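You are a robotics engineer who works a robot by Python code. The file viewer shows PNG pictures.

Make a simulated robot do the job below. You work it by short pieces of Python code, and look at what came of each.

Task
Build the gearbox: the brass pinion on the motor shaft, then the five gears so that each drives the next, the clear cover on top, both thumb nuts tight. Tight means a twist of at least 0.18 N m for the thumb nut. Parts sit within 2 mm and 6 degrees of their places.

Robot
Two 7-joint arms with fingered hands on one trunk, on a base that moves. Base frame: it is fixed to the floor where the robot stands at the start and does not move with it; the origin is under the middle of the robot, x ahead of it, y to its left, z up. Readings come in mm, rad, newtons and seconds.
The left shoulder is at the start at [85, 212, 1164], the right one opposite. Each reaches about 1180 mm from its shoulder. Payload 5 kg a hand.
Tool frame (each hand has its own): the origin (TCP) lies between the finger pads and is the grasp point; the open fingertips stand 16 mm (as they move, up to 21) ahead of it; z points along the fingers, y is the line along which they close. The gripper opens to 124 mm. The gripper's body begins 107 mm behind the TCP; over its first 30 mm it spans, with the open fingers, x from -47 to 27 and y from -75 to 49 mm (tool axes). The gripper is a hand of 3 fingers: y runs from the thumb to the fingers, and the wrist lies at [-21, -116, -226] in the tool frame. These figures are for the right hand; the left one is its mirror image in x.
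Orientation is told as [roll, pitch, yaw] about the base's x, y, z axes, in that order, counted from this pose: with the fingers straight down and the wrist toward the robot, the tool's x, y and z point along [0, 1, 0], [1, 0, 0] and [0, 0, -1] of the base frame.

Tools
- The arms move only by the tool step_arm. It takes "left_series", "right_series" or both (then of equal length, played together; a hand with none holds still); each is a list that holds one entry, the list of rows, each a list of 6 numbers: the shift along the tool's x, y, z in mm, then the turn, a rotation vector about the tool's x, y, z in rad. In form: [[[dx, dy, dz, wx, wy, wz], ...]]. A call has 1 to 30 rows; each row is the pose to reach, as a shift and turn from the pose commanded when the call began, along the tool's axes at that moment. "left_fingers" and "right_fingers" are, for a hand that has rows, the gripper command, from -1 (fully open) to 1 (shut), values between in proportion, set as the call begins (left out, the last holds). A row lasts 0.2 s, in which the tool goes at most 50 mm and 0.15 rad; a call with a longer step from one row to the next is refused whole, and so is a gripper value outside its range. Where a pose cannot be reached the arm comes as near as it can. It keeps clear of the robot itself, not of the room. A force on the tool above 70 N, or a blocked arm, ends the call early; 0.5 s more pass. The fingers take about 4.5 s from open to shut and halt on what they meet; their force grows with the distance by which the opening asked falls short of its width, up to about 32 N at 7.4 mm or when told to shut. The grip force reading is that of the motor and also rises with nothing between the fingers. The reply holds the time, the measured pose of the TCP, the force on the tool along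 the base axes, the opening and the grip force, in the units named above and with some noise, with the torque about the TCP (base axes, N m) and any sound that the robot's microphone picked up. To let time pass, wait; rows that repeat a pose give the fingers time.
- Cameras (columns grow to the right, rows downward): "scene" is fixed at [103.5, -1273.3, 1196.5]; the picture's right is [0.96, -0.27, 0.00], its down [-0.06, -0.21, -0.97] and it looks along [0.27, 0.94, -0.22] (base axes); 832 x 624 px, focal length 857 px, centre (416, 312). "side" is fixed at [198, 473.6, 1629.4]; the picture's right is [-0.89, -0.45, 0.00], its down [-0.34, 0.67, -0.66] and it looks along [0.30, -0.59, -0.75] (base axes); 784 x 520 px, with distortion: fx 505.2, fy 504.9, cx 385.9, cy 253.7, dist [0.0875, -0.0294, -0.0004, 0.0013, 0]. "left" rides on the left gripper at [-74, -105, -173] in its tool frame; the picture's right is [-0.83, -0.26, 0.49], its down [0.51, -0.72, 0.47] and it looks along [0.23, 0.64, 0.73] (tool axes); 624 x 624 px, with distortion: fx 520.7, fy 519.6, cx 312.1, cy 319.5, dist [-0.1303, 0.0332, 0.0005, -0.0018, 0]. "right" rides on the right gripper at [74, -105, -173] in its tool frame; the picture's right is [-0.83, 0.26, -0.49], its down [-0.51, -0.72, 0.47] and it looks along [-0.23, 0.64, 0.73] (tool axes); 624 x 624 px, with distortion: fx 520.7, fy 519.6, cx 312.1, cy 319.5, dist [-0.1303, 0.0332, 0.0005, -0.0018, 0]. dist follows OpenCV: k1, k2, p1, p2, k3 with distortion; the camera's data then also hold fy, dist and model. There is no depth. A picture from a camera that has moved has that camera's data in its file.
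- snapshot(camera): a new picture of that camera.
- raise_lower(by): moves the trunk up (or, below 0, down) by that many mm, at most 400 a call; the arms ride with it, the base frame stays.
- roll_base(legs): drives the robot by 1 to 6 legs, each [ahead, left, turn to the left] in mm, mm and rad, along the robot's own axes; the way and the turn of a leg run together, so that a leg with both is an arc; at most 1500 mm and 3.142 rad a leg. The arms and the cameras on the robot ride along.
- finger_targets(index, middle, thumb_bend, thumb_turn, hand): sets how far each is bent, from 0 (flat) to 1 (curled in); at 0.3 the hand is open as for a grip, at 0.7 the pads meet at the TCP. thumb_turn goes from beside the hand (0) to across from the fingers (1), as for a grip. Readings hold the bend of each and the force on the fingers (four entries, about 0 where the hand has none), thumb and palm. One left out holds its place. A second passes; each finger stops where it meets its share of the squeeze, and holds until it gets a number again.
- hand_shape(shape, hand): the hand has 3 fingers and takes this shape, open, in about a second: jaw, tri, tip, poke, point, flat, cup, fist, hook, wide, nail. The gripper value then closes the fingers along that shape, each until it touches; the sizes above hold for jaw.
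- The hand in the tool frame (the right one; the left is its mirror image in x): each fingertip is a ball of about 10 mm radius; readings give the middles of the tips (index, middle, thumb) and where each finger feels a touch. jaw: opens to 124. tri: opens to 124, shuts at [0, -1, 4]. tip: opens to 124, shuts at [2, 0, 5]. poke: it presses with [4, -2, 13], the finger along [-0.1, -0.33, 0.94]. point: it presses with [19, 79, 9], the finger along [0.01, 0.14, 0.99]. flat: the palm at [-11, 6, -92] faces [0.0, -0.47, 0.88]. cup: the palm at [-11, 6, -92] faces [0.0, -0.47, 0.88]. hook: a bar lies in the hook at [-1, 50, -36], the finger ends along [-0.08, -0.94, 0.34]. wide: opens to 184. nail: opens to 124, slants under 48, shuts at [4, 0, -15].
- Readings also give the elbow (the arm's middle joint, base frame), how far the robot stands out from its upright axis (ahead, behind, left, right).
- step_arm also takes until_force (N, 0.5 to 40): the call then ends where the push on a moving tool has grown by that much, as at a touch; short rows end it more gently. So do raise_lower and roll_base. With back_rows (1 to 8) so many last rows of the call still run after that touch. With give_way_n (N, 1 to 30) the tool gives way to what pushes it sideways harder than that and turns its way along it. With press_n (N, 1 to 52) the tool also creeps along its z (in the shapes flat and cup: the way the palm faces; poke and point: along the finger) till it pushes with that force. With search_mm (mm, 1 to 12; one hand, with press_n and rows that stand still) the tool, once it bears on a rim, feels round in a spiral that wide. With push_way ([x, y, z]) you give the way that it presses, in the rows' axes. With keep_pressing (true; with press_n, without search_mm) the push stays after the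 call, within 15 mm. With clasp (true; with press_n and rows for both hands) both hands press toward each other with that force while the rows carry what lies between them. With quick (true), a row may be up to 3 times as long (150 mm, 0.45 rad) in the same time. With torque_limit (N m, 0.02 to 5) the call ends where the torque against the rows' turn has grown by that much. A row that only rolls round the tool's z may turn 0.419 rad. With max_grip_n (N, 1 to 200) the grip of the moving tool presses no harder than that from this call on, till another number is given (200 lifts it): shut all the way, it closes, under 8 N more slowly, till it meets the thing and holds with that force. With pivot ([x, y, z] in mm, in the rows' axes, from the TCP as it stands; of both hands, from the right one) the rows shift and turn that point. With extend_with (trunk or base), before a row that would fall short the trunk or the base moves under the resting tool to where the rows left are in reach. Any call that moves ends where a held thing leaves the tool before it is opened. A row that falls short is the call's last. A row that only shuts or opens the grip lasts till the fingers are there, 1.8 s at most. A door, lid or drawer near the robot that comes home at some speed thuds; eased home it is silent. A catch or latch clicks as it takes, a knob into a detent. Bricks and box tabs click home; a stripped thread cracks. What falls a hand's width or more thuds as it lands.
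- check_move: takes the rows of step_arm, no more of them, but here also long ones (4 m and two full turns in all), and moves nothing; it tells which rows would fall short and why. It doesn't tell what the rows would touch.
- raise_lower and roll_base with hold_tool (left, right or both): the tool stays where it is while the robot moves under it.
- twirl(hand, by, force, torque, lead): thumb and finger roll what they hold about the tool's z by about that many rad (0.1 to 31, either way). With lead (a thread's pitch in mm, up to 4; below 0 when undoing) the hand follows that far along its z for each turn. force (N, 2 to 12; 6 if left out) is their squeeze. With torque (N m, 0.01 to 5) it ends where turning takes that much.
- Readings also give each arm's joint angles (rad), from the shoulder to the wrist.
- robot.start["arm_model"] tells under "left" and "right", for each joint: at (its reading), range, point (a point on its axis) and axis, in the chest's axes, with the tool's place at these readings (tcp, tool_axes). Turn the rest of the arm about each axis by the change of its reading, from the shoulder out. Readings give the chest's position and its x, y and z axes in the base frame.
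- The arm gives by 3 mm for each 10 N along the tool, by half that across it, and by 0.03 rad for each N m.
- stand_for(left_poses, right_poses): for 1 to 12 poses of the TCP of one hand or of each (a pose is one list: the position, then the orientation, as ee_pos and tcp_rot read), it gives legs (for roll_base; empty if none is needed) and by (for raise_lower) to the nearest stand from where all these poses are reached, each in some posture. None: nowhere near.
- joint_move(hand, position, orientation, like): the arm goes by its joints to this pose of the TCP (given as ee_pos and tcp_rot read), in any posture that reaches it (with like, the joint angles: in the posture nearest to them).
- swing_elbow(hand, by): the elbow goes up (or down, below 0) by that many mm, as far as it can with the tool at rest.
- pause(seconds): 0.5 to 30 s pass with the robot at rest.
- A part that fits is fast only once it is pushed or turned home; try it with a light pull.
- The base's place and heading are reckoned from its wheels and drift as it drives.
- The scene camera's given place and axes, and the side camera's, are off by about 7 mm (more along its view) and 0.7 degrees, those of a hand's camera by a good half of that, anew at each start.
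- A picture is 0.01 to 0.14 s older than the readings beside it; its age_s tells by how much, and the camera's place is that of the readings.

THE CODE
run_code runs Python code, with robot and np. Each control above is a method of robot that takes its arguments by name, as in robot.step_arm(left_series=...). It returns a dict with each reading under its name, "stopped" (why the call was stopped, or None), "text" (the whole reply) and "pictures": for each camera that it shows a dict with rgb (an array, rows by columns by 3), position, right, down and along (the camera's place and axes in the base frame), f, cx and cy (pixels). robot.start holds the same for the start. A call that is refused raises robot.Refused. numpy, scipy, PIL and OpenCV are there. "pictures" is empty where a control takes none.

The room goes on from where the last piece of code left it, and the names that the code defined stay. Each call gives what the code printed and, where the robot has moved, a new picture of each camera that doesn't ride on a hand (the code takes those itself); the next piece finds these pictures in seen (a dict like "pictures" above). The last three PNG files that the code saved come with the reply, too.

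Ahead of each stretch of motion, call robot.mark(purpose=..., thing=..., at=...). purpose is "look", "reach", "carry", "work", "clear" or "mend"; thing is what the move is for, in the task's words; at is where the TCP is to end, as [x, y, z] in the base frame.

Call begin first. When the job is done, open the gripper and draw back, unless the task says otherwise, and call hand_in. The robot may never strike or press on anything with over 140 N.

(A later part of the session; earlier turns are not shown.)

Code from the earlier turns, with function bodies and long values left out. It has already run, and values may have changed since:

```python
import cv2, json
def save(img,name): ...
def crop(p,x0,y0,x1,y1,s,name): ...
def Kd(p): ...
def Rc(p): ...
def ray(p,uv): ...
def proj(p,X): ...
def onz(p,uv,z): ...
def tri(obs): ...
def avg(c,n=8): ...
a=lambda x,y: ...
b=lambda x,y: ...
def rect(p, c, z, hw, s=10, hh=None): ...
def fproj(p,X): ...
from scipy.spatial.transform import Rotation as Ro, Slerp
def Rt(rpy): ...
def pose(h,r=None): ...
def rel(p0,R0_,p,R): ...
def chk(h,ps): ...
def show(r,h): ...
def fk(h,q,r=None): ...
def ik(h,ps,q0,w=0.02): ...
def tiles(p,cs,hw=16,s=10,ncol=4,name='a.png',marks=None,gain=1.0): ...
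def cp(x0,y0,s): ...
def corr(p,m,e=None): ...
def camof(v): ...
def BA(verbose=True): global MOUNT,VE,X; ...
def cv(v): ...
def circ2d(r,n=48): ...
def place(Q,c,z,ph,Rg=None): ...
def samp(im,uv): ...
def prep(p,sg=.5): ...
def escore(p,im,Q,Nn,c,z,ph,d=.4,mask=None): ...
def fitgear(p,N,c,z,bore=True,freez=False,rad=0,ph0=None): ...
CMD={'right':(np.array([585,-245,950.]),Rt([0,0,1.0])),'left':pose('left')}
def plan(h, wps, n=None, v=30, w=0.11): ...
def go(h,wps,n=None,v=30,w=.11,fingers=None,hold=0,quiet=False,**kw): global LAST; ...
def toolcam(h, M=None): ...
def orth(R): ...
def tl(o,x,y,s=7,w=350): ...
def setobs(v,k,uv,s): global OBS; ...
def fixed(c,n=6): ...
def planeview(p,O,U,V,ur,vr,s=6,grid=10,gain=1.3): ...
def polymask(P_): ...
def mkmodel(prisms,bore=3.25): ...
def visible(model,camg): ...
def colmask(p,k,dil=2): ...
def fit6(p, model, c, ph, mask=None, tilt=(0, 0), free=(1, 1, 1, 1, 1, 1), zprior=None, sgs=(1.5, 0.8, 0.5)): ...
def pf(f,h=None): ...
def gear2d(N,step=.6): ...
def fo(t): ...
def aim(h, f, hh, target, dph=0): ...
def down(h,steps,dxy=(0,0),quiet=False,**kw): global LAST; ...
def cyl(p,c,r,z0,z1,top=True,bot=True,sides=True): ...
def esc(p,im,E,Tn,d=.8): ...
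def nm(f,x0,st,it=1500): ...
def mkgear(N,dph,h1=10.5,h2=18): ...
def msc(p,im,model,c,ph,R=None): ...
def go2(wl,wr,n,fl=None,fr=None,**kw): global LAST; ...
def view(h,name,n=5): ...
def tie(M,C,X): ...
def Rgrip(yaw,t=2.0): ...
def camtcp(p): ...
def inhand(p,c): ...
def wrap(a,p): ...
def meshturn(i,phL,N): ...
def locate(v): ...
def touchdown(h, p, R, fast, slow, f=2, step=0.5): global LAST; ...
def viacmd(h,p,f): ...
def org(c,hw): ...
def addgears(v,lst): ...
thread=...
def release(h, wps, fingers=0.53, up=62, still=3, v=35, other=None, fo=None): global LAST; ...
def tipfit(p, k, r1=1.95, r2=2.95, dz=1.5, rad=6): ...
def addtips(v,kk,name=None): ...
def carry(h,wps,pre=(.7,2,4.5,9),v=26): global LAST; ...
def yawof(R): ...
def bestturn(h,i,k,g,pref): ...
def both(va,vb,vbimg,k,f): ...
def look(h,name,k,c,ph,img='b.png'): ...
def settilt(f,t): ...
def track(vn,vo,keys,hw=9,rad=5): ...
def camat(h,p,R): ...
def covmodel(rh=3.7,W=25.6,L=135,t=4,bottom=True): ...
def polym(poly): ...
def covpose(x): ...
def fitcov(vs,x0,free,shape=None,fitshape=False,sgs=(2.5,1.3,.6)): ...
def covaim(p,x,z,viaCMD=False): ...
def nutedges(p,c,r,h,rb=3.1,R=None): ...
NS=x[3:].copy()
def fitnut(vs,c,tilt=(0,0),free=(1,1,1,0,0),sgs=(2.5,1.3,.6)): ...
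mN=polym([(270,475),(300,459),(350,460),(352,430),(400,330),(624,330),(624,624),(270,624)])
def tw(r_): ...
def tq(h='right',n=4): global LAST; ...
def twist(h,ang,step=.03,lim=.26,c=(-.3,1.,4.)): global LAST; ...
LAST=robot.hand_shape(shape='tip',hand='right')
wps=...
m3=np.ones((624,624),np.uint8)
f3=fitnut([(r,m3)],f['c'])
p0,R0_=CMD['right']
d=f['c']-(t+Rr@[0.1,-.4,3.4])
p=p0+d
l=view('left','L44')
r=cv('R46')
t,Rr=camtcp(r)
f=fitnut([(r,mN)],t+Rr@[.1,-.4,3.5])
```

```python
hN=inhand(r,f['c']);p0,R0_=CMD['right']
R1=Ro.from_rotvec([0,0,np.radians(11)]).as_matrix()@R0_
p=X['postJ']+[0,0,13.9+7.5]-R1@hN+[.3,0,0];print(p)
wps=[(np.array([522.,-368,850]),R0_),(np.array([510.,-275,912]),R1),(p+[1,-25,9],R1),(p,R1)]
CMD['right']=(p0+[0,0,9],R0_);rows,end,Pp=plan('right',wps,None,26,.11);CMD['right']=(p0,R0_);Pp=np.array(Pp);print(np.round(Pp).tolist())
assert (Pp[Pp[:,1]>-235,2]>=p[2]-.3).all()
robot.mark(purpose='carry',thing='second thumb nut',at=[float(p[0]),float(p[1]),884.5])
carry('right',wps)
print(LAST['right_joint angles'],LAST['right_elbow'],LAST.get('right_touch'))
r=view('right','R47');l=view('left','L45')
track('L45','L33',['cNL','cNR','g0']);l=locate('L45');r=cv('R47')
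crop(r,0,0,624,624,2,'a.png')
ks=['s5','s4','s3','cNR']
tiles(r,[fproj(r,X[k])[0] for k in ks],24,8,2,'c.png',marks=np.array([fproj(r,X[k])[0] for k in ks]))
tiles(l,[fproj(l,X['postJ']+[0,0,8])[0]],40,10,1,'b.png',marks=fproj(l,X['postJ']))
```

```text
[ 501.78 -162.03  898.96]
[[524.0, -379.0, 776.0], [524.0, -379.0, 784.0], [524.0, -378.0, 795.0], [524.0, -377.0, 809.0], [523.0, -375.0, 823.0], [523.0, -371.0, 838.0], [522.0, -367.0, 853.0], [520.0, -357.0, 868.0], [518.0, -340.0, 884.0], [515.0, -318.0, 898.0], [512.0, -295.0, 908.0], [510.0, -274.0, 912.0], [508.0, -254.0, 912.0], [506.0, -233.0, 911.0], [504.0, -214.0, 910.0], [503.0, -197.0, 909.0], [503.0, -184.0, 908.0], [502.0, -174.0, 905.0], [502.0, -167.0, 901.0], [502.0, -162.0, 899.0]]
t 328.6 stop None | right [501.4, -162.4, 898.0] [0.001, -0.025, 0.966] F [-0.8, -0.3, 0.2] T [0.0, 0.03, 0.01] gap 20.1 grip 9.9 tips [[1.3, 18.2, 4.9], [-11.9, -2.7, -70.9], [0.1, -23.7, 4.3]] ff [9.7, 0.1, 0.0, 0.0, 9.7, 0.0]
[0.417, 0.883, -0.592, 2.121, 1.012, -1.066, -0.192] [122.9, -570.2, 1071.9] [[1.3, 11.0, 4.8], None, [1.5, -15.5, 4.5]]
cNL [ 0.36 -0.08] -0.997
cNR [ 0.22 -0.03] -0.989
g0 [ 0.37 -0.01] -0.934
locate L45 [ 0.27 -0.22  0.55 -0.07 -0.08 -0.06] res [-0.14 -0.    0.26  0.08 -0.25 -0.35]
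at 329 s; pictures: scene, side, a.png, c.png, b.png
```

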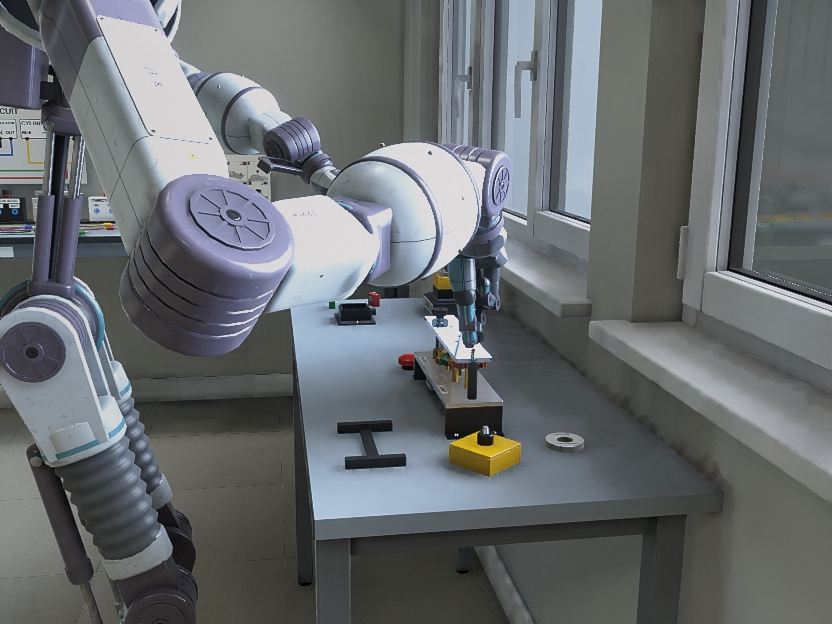

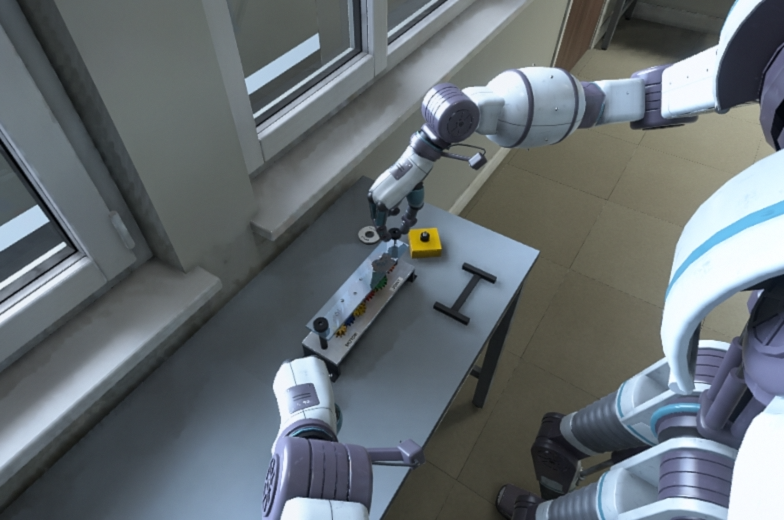

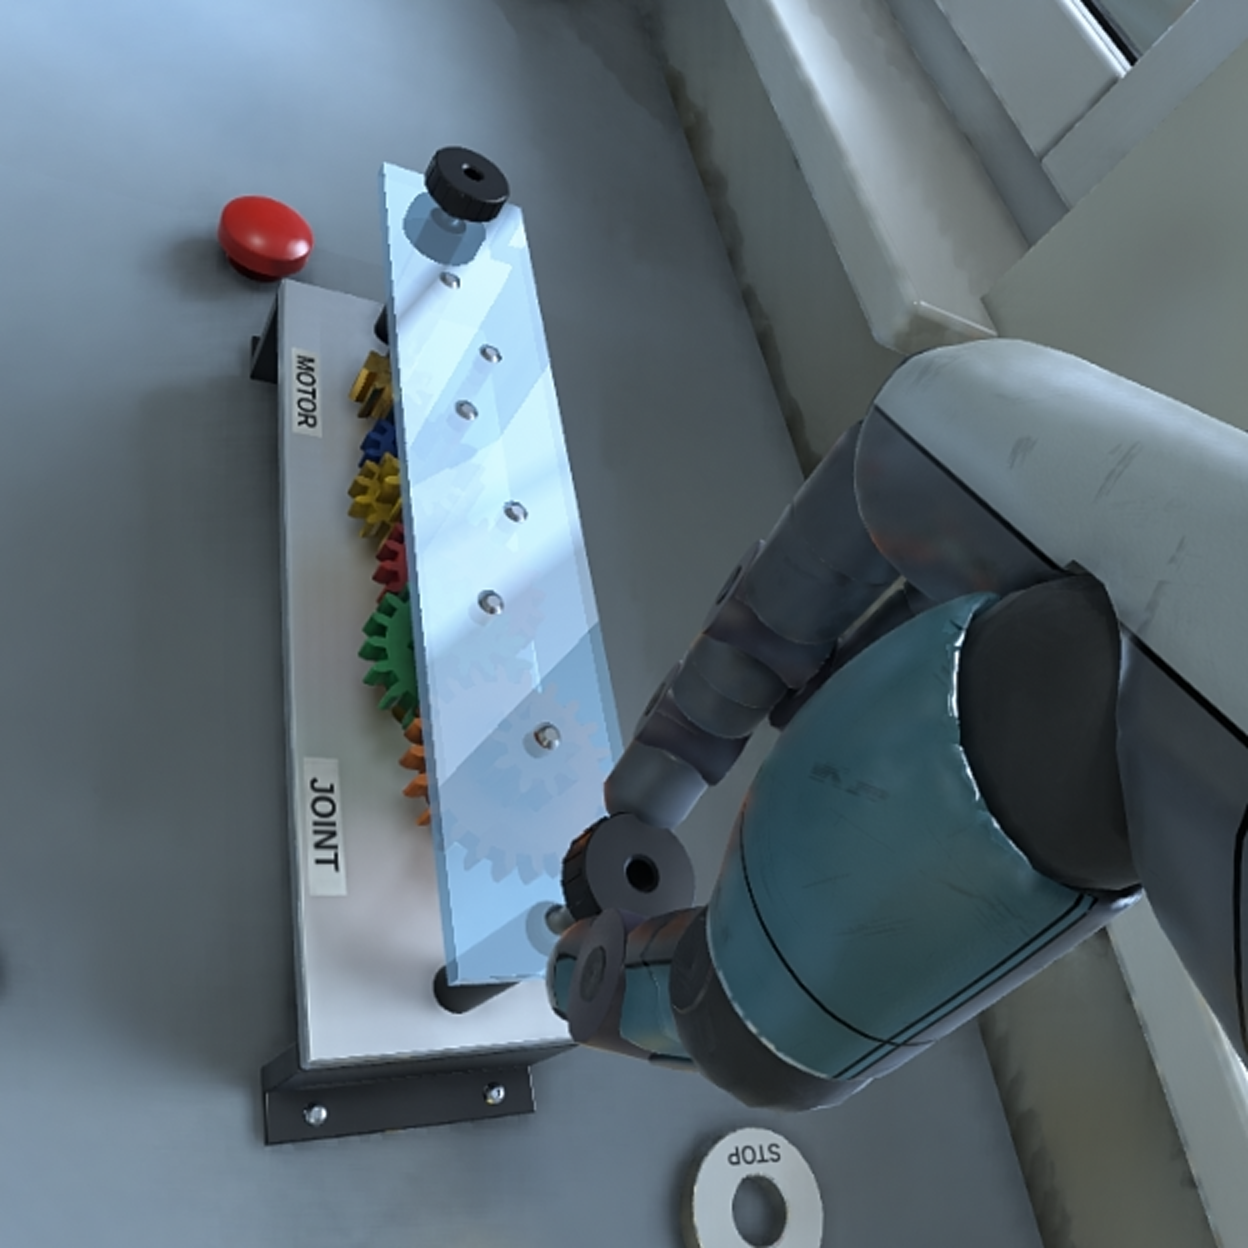

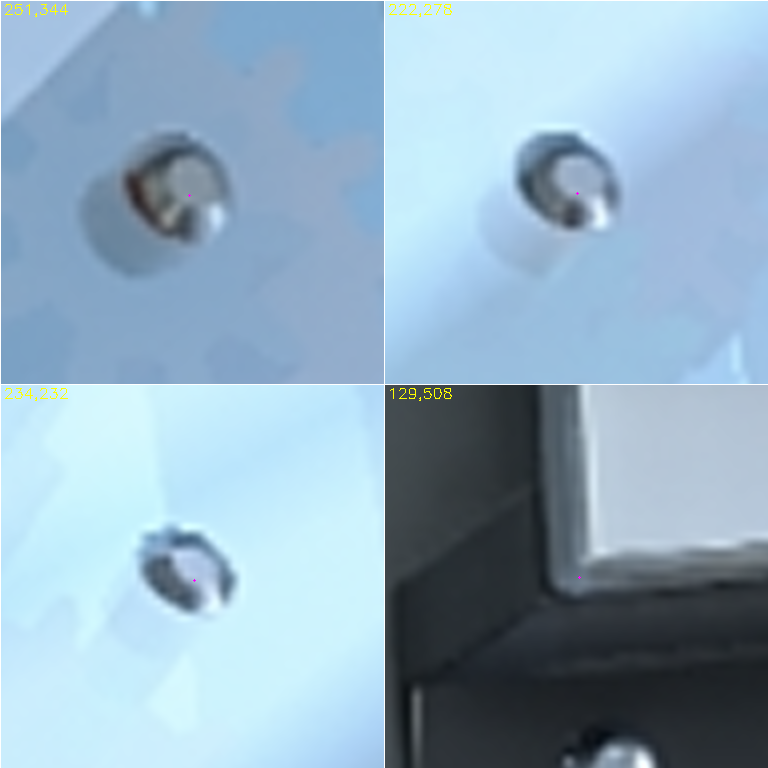

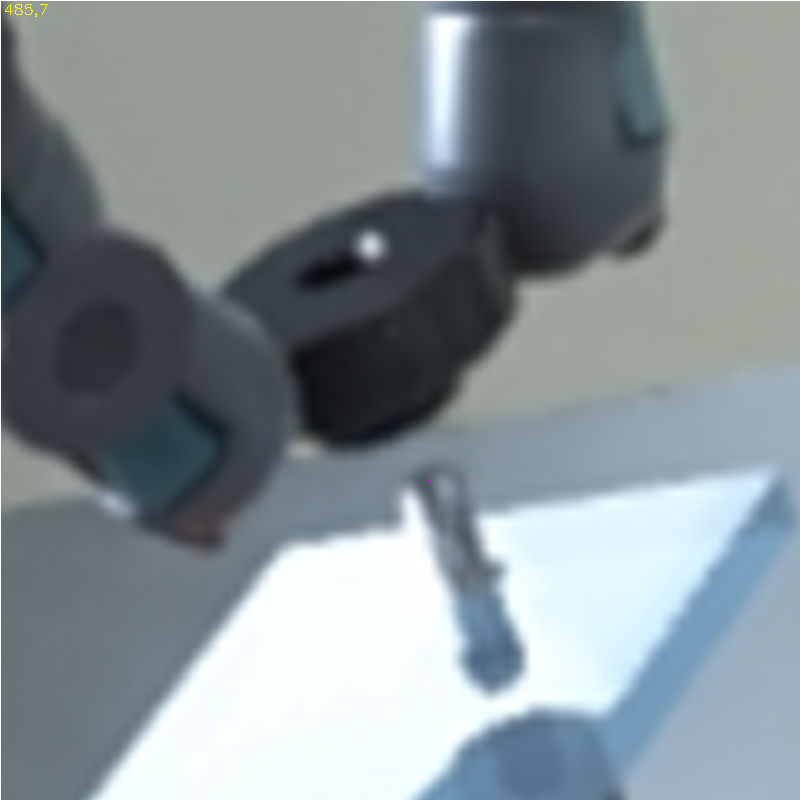

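```python
setobs('R47','s5',(251+191/8-.5,344+180/8-.5),.4);setobs('R47','s4',(222+194/8-.5,278+176/8-.5),.4);setobs('R47','s3',(234+194/8-.5,232+183/8-.5),.4);setobs('R47','cNR',(129+201/8-.5,508+180/8-.5),1)
setobs('R47','s1',(492/2-.5,353/2-.5),.7);setobs('R47','cNL',(284/2-.5,278/2-.5),1)
r=locate('R47')
t,Rr=camtcp(r);c=t+Rr@hN;print(t,c)
ml=np.ones((624,624),np.uint8);cv2.fillPoly(ml,[(np.array([(100,220),(230,290),(305,360),(305,470),(100,500)])/10+[485,7]).astype(np.int32)],0)
f=fitnut([(r,mN),(l,ml)],c);pf(f,13.9);print('inhand',inhand(r,f['c']))
f2=fitnut([(r,mN),(l,ml)],f['c'],free=(1,1,1,1,1));pf(f2,13.9)
print(X['postJ'])
a_=np.arange(48)*2*np.pi/48
circ=lambda c,rr:np.c_[c[0]+rr*np.cos(a_),c[1]+rr*np.sin(a_),np.full(48,c[2])]
tiles(r,[fproj(r,f['c']-[0,0,10])[0]],55,8,1,'a.png',marks=np.vstack([f['uv'],fproj(r,circ(np.r_[X['postJ'][:2],857],7))]),gain=1.6)
tiles(l,[fproj(l,f['c']-[0,0,10])[0]],35,12,1,'b.png',marks=np.vstack([fproj(l,nutedges(l,f['c'],*NS)[0]),fproj(l,X['postJ']),fproj(l,circ(f['c']-[0,0,13.9],8))]),gain=1.2)
cM=np.r_[X['postM'][:2],877.17]
tiles(r,[fproj(r,cM-[0,0,10])[0]],40,10,1,'c.png',marks=np.vstack([fproj(r,nutedges(r,cM,*NS)[0]),fproj(r,circ(cM-[0,0,13.9],8))]),gain=1.2)
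```

```text
locate R47 [ 0.09 -1.07 -0.44 -0.02  0.   -0.04] res [-0.17 -0.02  0.13  0.82  0.67  0.02 -0.5  -0.14 -0.78 -0.68  0.23  0.2 ]
[ 502.52 -163.16  899.93] [ 502.18 -164.63  896.22]
c [ 502.54 -164.06  895.38] ph 0.0 tilt deg [0. 0.] sc 4.387 ('bottom', array([ 502.54, -164.06,  881.48]))
inhand [-0.52 -0.85  4.52]
c [ 502.46 -164.13  895.45] ph 0.0 tilt deg [ 1.43 -1.11] sc 4.398 ('bottom', array([ 502.73, -163.79,  881.55]))
[ 501.15 -163.49  873.85]
at 329 s; pictures: a.png, b.png, c.png
```

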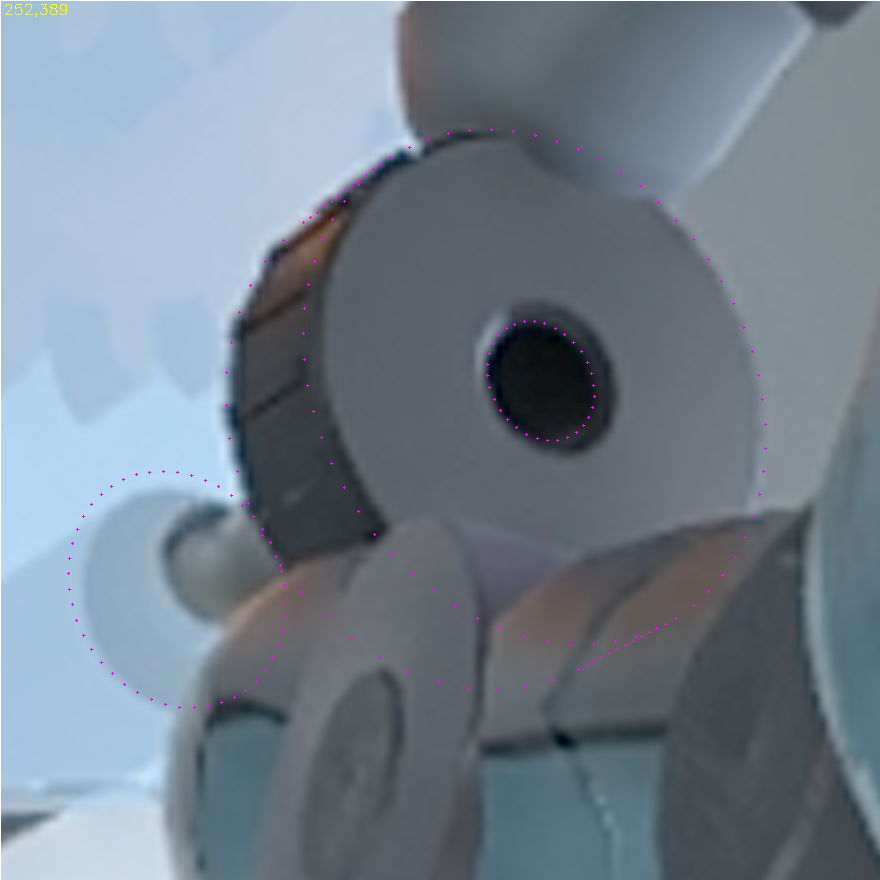

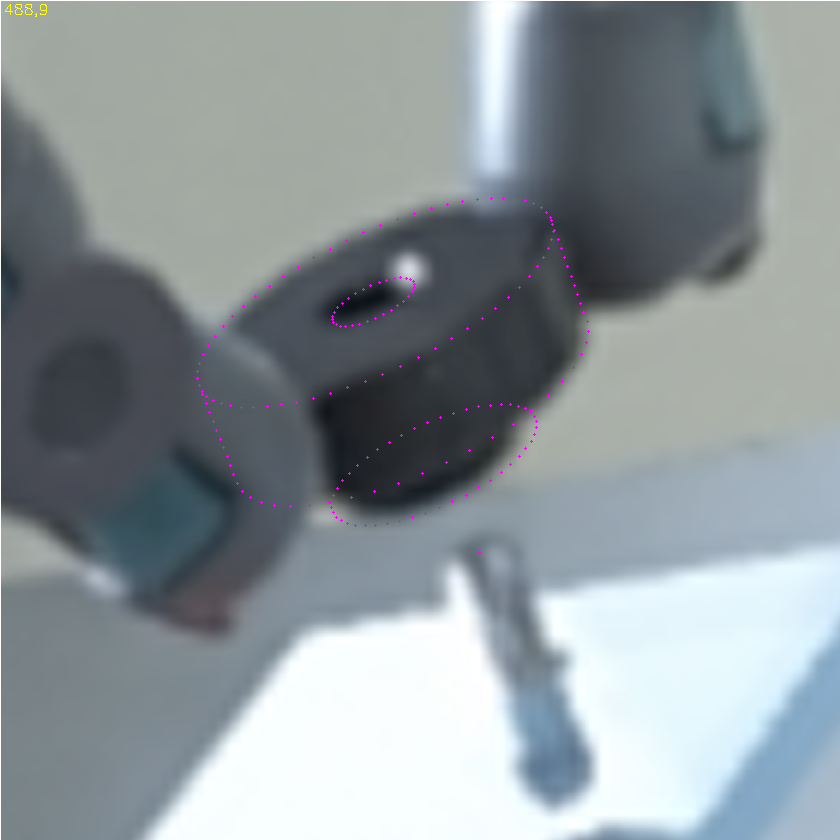

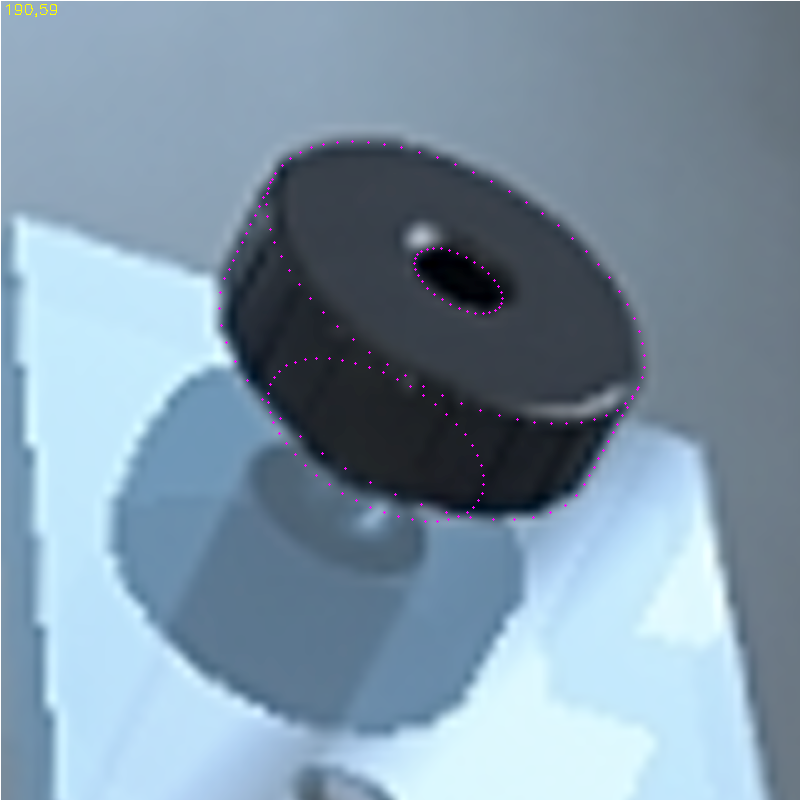

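```python
p,R=aim('right',f,13.9,np.array([501.2,-163.7,873.85+1.5]));print(p,CMD['right'][0])
thread('right',p,R,3,[.7]*3+[.8]*10,F=3)
pJ=p.copy()
r=view('right','R48');l=view('left','L46')
track('L46','L33',['cNL','cNR','g0']);l=locate('L46');r=cv('R48')
ks=['s5','s4','s3','cNR']
tiles(r,[fproj(r,X[k])[0] for k in ks],24,8,2,'c.png',marks=np.array([fproj(r,X[k])[0] for k in ks]))
t,Rr=camtcp(r);fh=fitnut([(r,mN)],t+Rr@[-.5,-.9,4.3]);print('inhand',inhand(r,fh['c']))
tiles(r,[fproj(r,fh['c']-[0,0,10])[0]],55,8,1,'a.png',gain=1.6)
tiles(l,[fproj(l,X['postJ']+[0,0,3])[0]],35,12,1,'b.png',marks=fproj(l,X['postJ']))
```

```text
[ 500.45 -161.67  892.82] [ 501.78 -162.03  898.96]
t 332.2 stop stopped in row 15 (right hand): the force on the tool changed by as much as was asked; the commanded pose now lies on the row's line, as far along as the tool got | right [500.5, -162.7, 883.6] [0.001, -0.025, 0.966] F [1.5, -0.7, -0.5] T [-0.03, -0.06, 0.01] gap 20.3 grip 9.7 tips [[1.3, 18.2, 4.9], [-11.9, -2.7, -70.9], [0.1, -23.7, 4.3]] ff [9.5, 0.0, 0.0, 0.1, 9.8, 0.0]
[[1.3, 10.0, 5.4], None, [0.5, -14.7, 4.0]] [ 500.45 -161.67  883.6 ]
cNL [ 0.22 -0.05] -0.998
cNR [0.21 0.03] -0.99
g0 [ 0.22 -0.09] -0.915
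locate L46 [ 0.29 -0.27  0.57 -0.1  -0.07 -0.05] res [-0.2  -0.13  0.21  0.01 -0.14 -0.18]
inhand [-1.42 -0.06  5.51]
at 332 s; pictures: scene, side, c.png, a.png, b.png
```

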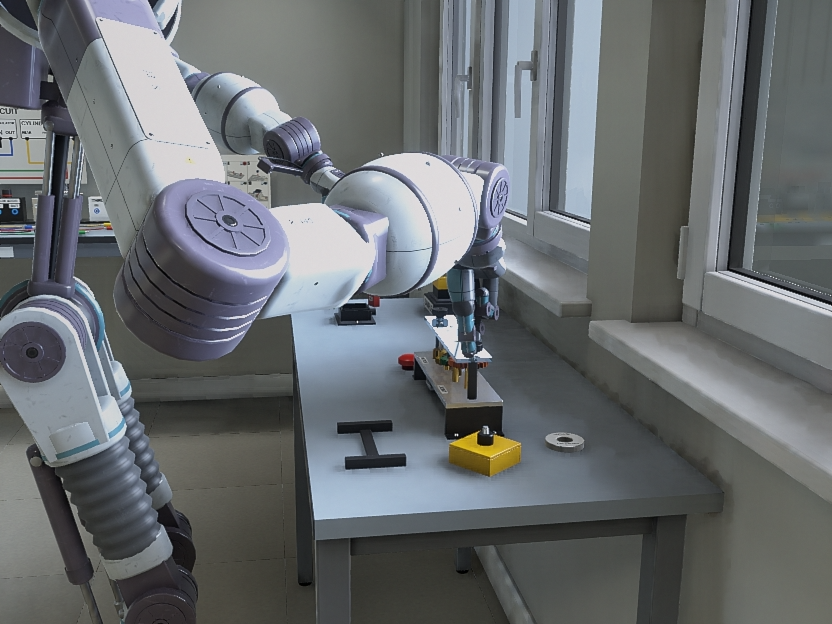

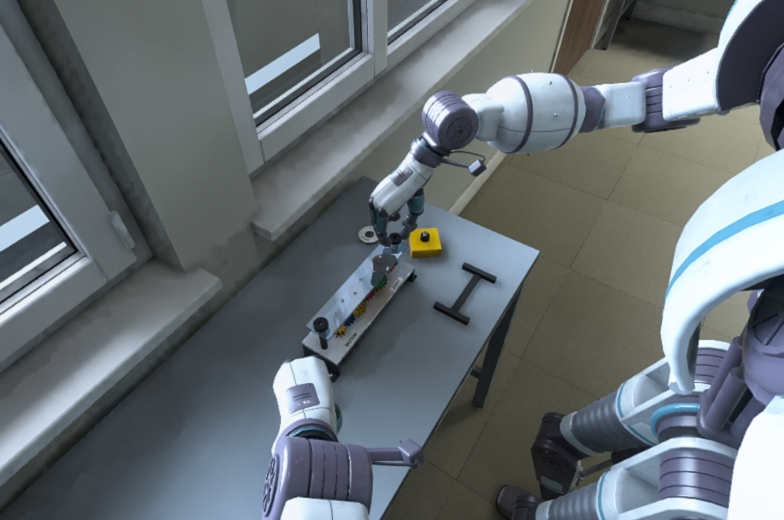

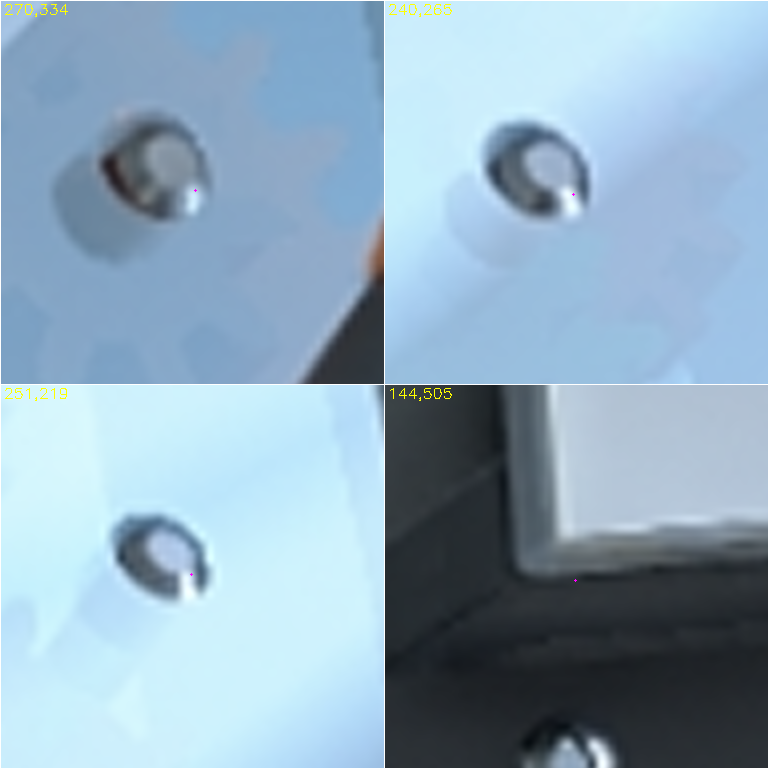

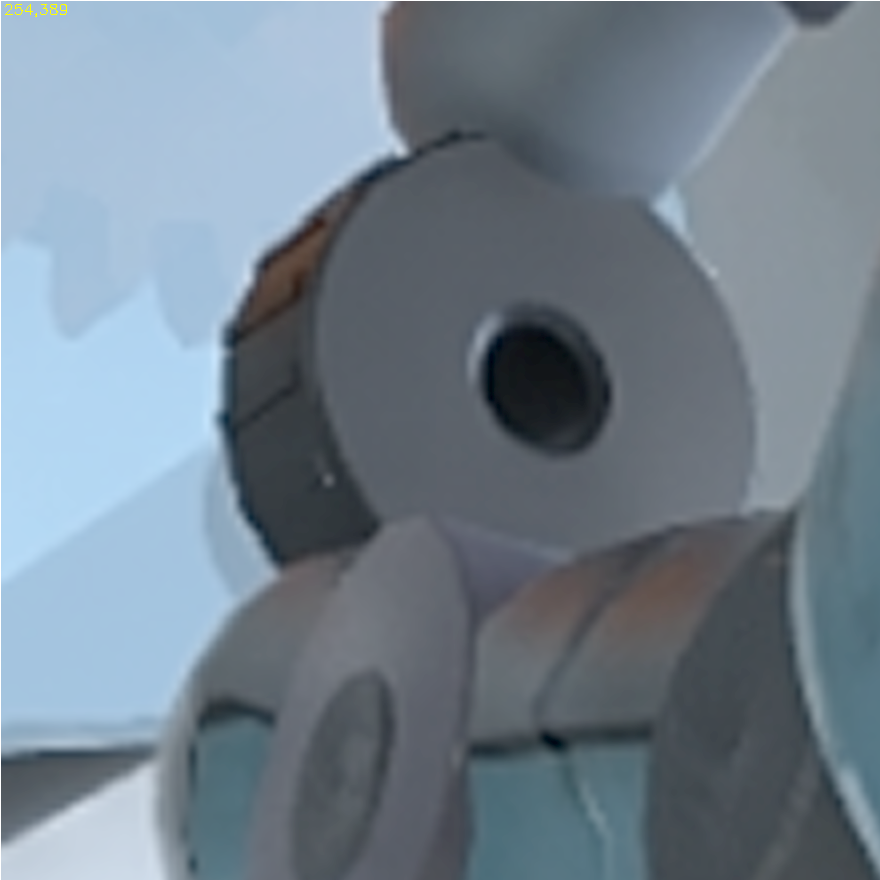

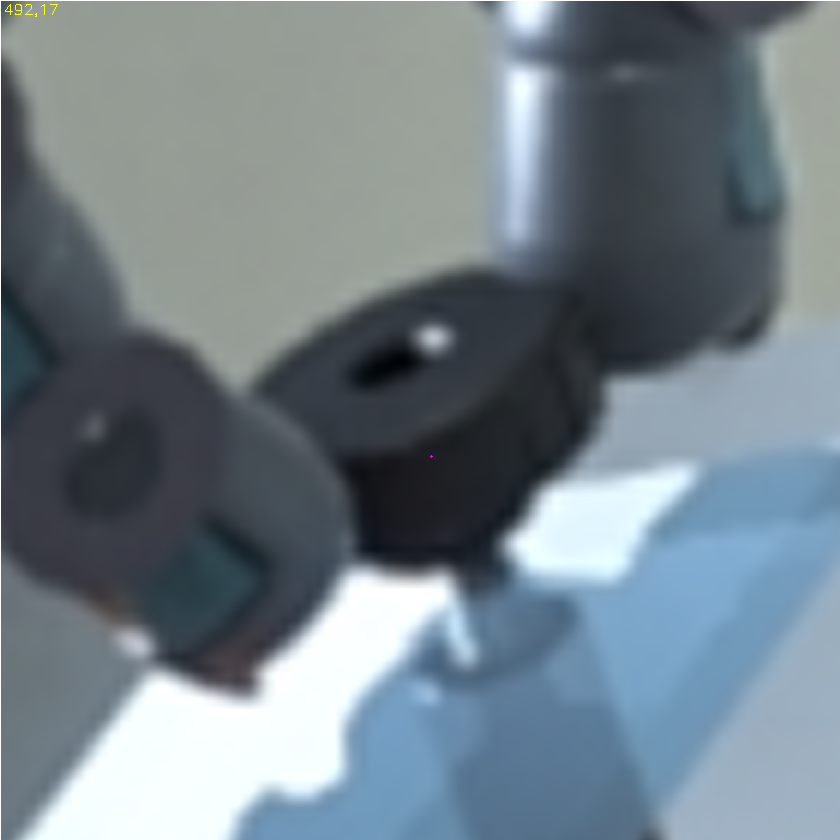

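```python
setobs('R48','s5',(270+171/8-.5,334+158/8-.5),.4);setobs('R48','s4',(240+165/8-.5,265+163/8-.5),.4);setobs('R48','s3',(251+169/8-.5,219+166/8-.5),.4);setobs('R48','cNR',(144+168/8-.5,505+161/8-.5),1)
r=locate('R48');t,Rr=camtcp(r)
ml=np.ones((624,624),np.uint8);cv2.fillPoly(ml,[(np.array([(100,320),(260,385),(360,480),(365,580),(100,620)])/12+[492,17]).astype(np.int32)],0)
f=fitnut([(r,mN),(l,ml)],t+Rr@[-.5,-.9,4.3]);pf(f,13.9);hN=inhand(r,f['c']);print('inhand',hN,t)
assert np.linalg.norm(f['c'][:2]-X['postJ'][:2])<1.2 and f['c'][2]<882.5
lead=float(np.clip((3.7+hN[2]-3.7)/3,1.0,1.5));print('lead',lead)
robot.mark(purpose='work',thing='second thumb nut',at=[500.4,-162.2,879.6])
LAST=robot.twirl(hand='right',by=18.8,lead=lead);tw(LAST)
CMD['right']=(np.r_[pJ[:2],pose('right')[0][2]],R)
r=view('right','R49');l=view('left','L47')
track('L47','L33',['cNL','cNR','g0']);l=locate('L47');r=cv('R49')
tiles(r,[fproj(r,X[k])[0] for k in ks],24,8,2,'c.png',marks=np.array([fproj(r,X[k])[0] for k in ks]))
tiles(r,[fproj(r,X['postJ'])[0]],55,8,1,'a.png',gain=1.6)
tiles(l,[fproj(l,X['postJ']+[0,0,3])[0]],35,12,1,'b.png',marks=fproj(l,X['postJ']))
```

```text
locate R48 [ 1.25 -2.3  -0.01 -0.02 -0.03 -0.09] res [ 0.    0.41  0.39  0.65  0.32 -0.51 -0.06  0.54]
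c [ 501.25 -163.91  881.26] ph 0.0 tilt deg [0. 0.] sc 4.424 ('bottom', array([ 501.25, -163.91,  867.36]))
inhand [-0.7  -1.22  3.52] [ 501.32 -162.58  884.81]
lead 1.1719693704301115
{'stopped': 'it turns too hard, or the strokes slip, at about 0.20 N m', 'time_s': 383.8, 'fingers rolled': 18.378, 'strokes': 26}
t 383.8 stop it turns too hard, or the strokes slip, at about 0.20 N m | right [500.8, -161.6, 880.5] [0.002, -0.027, 0.97] F [-0.6, -0.5, 0.4] T [0.01, 0.01, 0.02] gap 32.7 grip 0.0 tips [[3.1, 23.2, 4.7], [-11.9, -3.3, -61.0], [-1.0, -27.9, 3.1]] ff [0.0, 0.0, 0.0, 0.0, 0.0, 0.1]
['fingers rolled: 18.378', 'strokes: 26', 'stopped: it turns too hard, or the strokes slip, at about 0.20 N m']
cNL [-0.1  -0.06] -0.997
cNR [0.13 0.04] -0.996
g0 [ 0.1  -0.06] -0.934
locate L47 [ 0.2  -0.33  0.48 -0.09 -0.06 -0.01] res [ 0.13 -0.1   0.14  0.07 -0.36 -0.25]
at 384 s; pictures: scene, side, c.png, a.png, b.png
```

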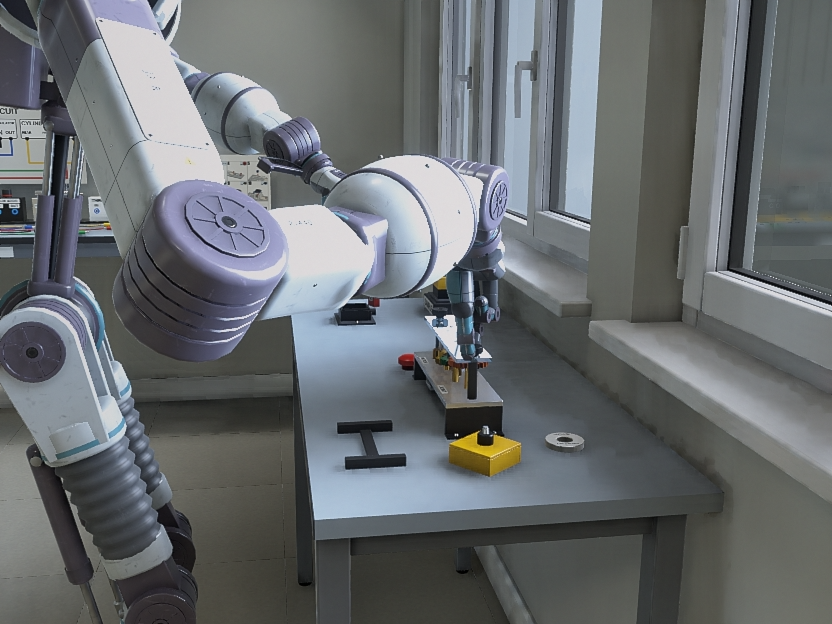

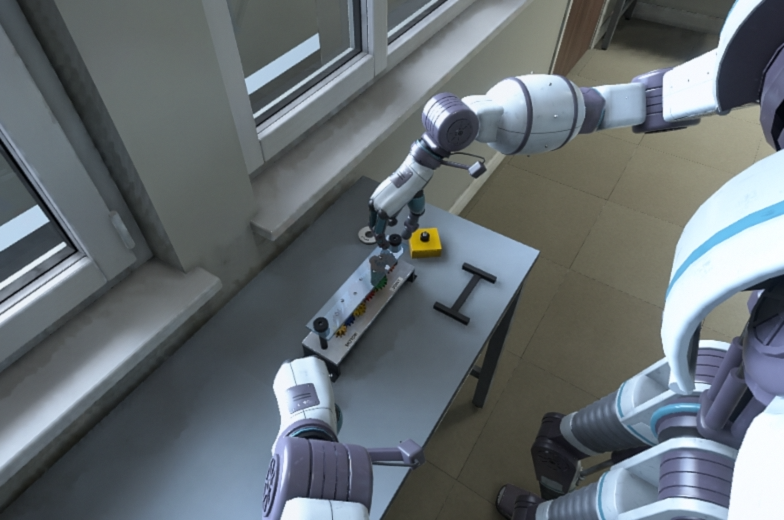

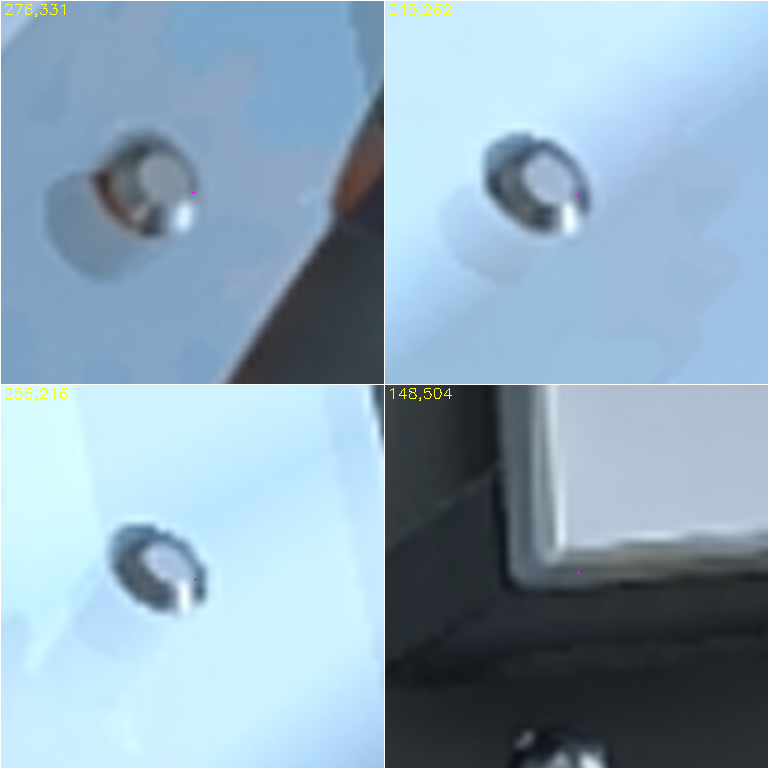

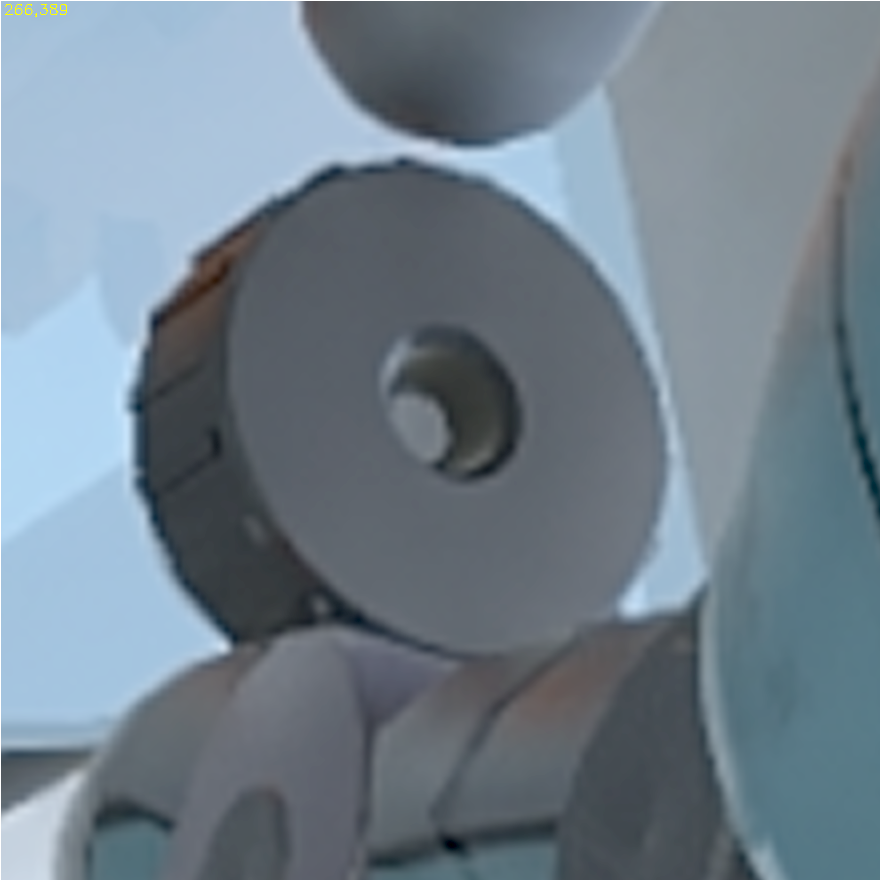

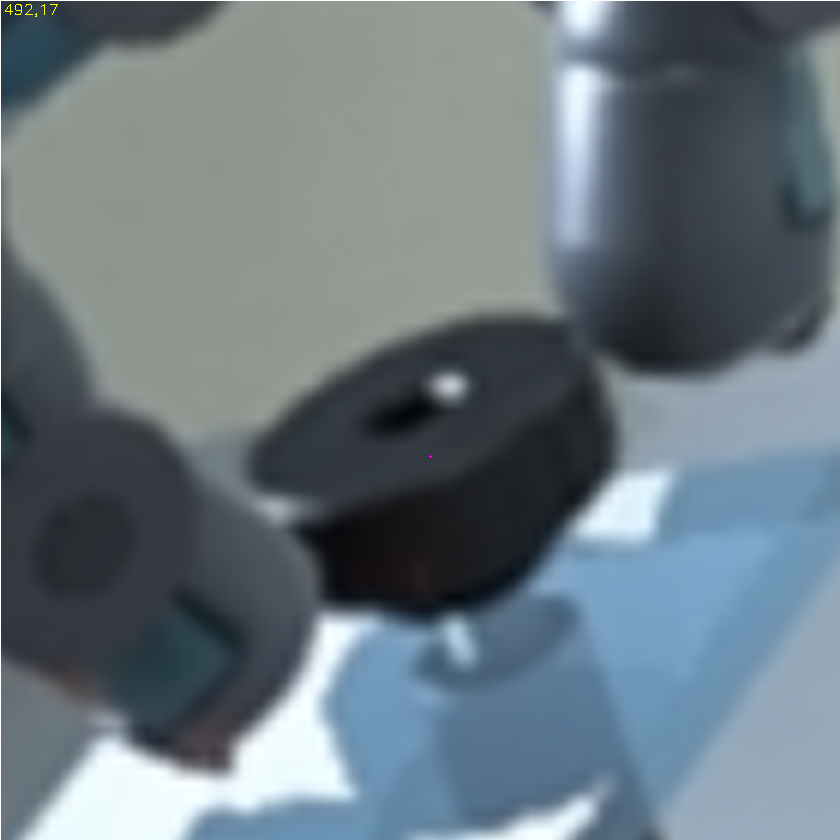

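```python
setobs('R49','s5',(276+162/8-.5,331+176/8-.5),.4);setobs('R49','s4',(245+163/8-.5,262+177/8-.5),.4);setobs('R49','s3',(256+166/8-.5,216+178/8-.5),.4);setobs('R49','cNR',(148+165/8-.5,504+173/8-.5),1)
r=locate('R49');t,Rr=camtcp(r)
f=fitnut([(r,mN),(l,ml)],np.r_[X['postJ'][:2],877.3]);pf(f,13.9);hN=inhand(r,f['c']);print('inhand',hN,t)
assert f['c'][2]<878
d=Rr@(hN-[0,-1.3,3.3]);print(d)
robot.mark(purpose='work',thing='second thumb nut',at=[float(v) for v in CMD['right'][0]+d])
p0,R0_=CMD['right'];row=rel(p0,R0_,p0+d,R0_)
LAST=robot.step_arm(right_series=[[row,row]],right_fingers=1,max_grip_n=20);CMD['right']=(p0+d,R0_);tw(LAST);print(LAST.get('right_touch'),LAST.get('right_mean force'))
if min(LAST['right_finger forces'][0],LAST['right_finger forces'][4])>12:
    twist('right',.6,lim=.25,c=(0,-1.3,4))
    tq(n=3)
r=view('right','R50');l=view('left','L48');r=cv('R50')
tiles(r,[np.array([321,444])],55,8,1,'a.png',gain=1.6)
```

```text
locate R49 [ 1.82 -1.5   0.18 -0.02 -0.02 -0.16] res [ 0.12 -0.24  0.38  0.5   0.41  0.24 -0.19  0.11]
c [ 501.44 -164.19  877.03] ph 0.0 tilt deg [0. 0.] sc 4.852 ('bottom', array([ 501.44, -164.19,  863.13]))
inhand [-2.09 -1.48  5.04] [ 500.48 -161.91  882.11]
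[ 1.64 -1.29 -1.75]
{'stopped': None, 'time_s': 384.7}
t 384.7 stop None | right [503.3, -161.9, 879.1] [0.002, -0.027, 0.97] F [-0.7, 0.3, 0.7] T [-0.04, 0.07, -0.03] gap 23.5 grip 17.2 tips [[3.0, 18.7, 4.1], [-12.4, -4.6, -56.8], [-0.1, -25.9, 3.4]] ff [1.3, 0.0, 0.0, 0.0, 1.7, 0.1]
["right joints allow a turn about the tool's z of: [2.793, -3.316]"]
[[3.4, 10.0, 5.2], None, [0.0, -16.3, 4.3]] None
at 385 s; pictures: scene, side, a.png
```

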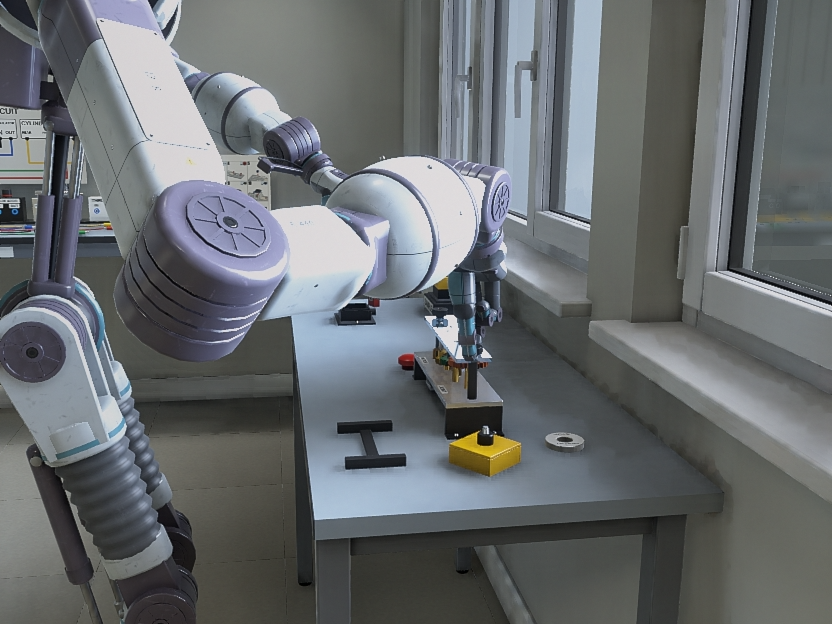

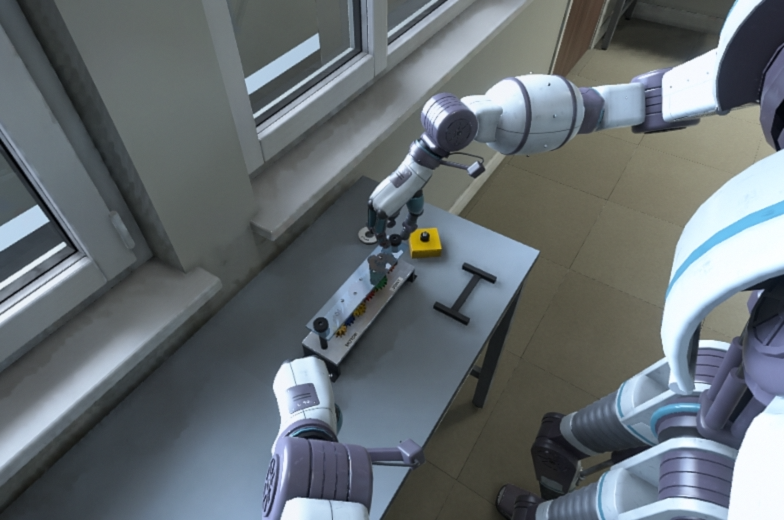

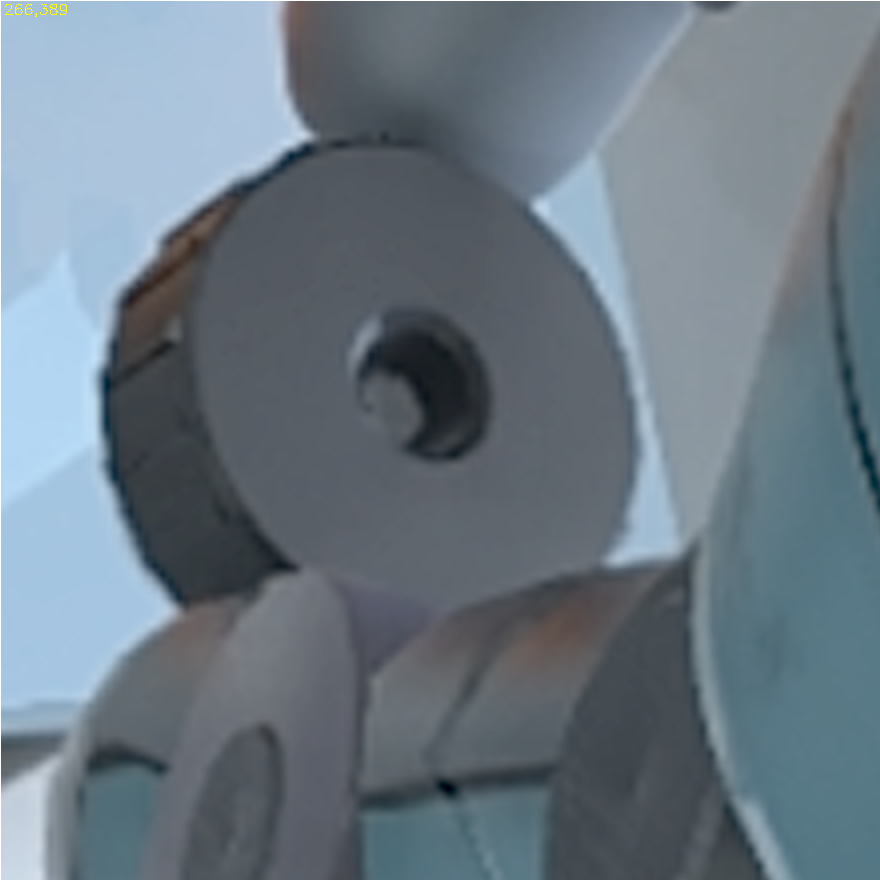

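```python
down('right',[0,0],fingers=1);print(LAST.get('right_touch'))
if min(LAST['right_finger forces'][0],LAST['right_finger forces'][4])>12:
    twist('right',.6,lim=.25,c=(0.6,-1.3,4))
    tq(n=3)
r=view('right','R51');l=view('left','L49');r=cv('R51')
tiles(r,[np.array([321,444])],55,8,1,'a.png',gain=1.6)
```

```text
t 385.6 stop None | right [502.4, -161.9, 879.5] [0.001, -0.024, 0.971] F [-0.5, -2.5, 0.3] T [0.01, 0.04, -0.01] gap 23.1 grip 19.7 tips [[1.7, 17.2, 3.7], [-13.0, -4.0, -68.0], [0.3, -23.2, 3.1]] ff [16.5, 0.0, 0.0, 0.1, 19.0, 0.1]
 mean [-1.26, -1.56, 0.17] []
[[1.9, 10.6, 4.7], None, [0.3, -15.4, 3.8]]
turned 0.3449497743559726
{'stopped': 'stopped in row 13 (right hand): the torque grew by the amount asked; the commanded pose is now the measured one', 'time_s': 390.0, 'stopped in row 13 (right hand)': 'the torque grew by the amount asked; the commanded pose is now the measured one'}
t 390.0 stop stopped in row 13 (right hand): the torque grew by the amount asked; the commanded pose is now the measured one | right [502.0, -162.3, 879.6] [0.003, -0.026, 0.626] F [-0.8, -0.8, 0.4] T [0.0, -0.01, 0.27] gap 21.4 grip 20.4 tips [[2.5, 18.8, 4.6], [-11.8, -2.5, -70.7], [-1.9, -22.1, 3.0]] ff [19.4, 0.0, 0.0, 0.1, 19.8, 0.0]
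["right joints allow a turn about the tool's z of: [2.443, -3.665]", 'stopped in row 13 (right hand): the torque grew by the amount asked; the commanded pose is now the measured one']
[[2.0, 10.8, 4.6], None, [-0.7, -15.1, 3.2]]
Tz [0.27, 0.25, 0.27, 0.28] mean [0.01, -0.01, 0.268] F [ 0.02 -1.02  0.42]
t 391.5 stop None | right [501.6, -164.2, 880.8] [0.004, -0.026, 0.628] F [-0.1, -2.7, 0.9] T [0.02, -0.01, 0.28] gap 21.4 grip 20.2 tips [[2.5, 18.8, 4.6], [-11.8, -2.5, -70.7], [-0.3, -21.6, 2.9]] ff [19.2, 0.1, 0.0, 0.0, 21.0, 0.1]
at 392 s; pictures: scene, side, a.png
```

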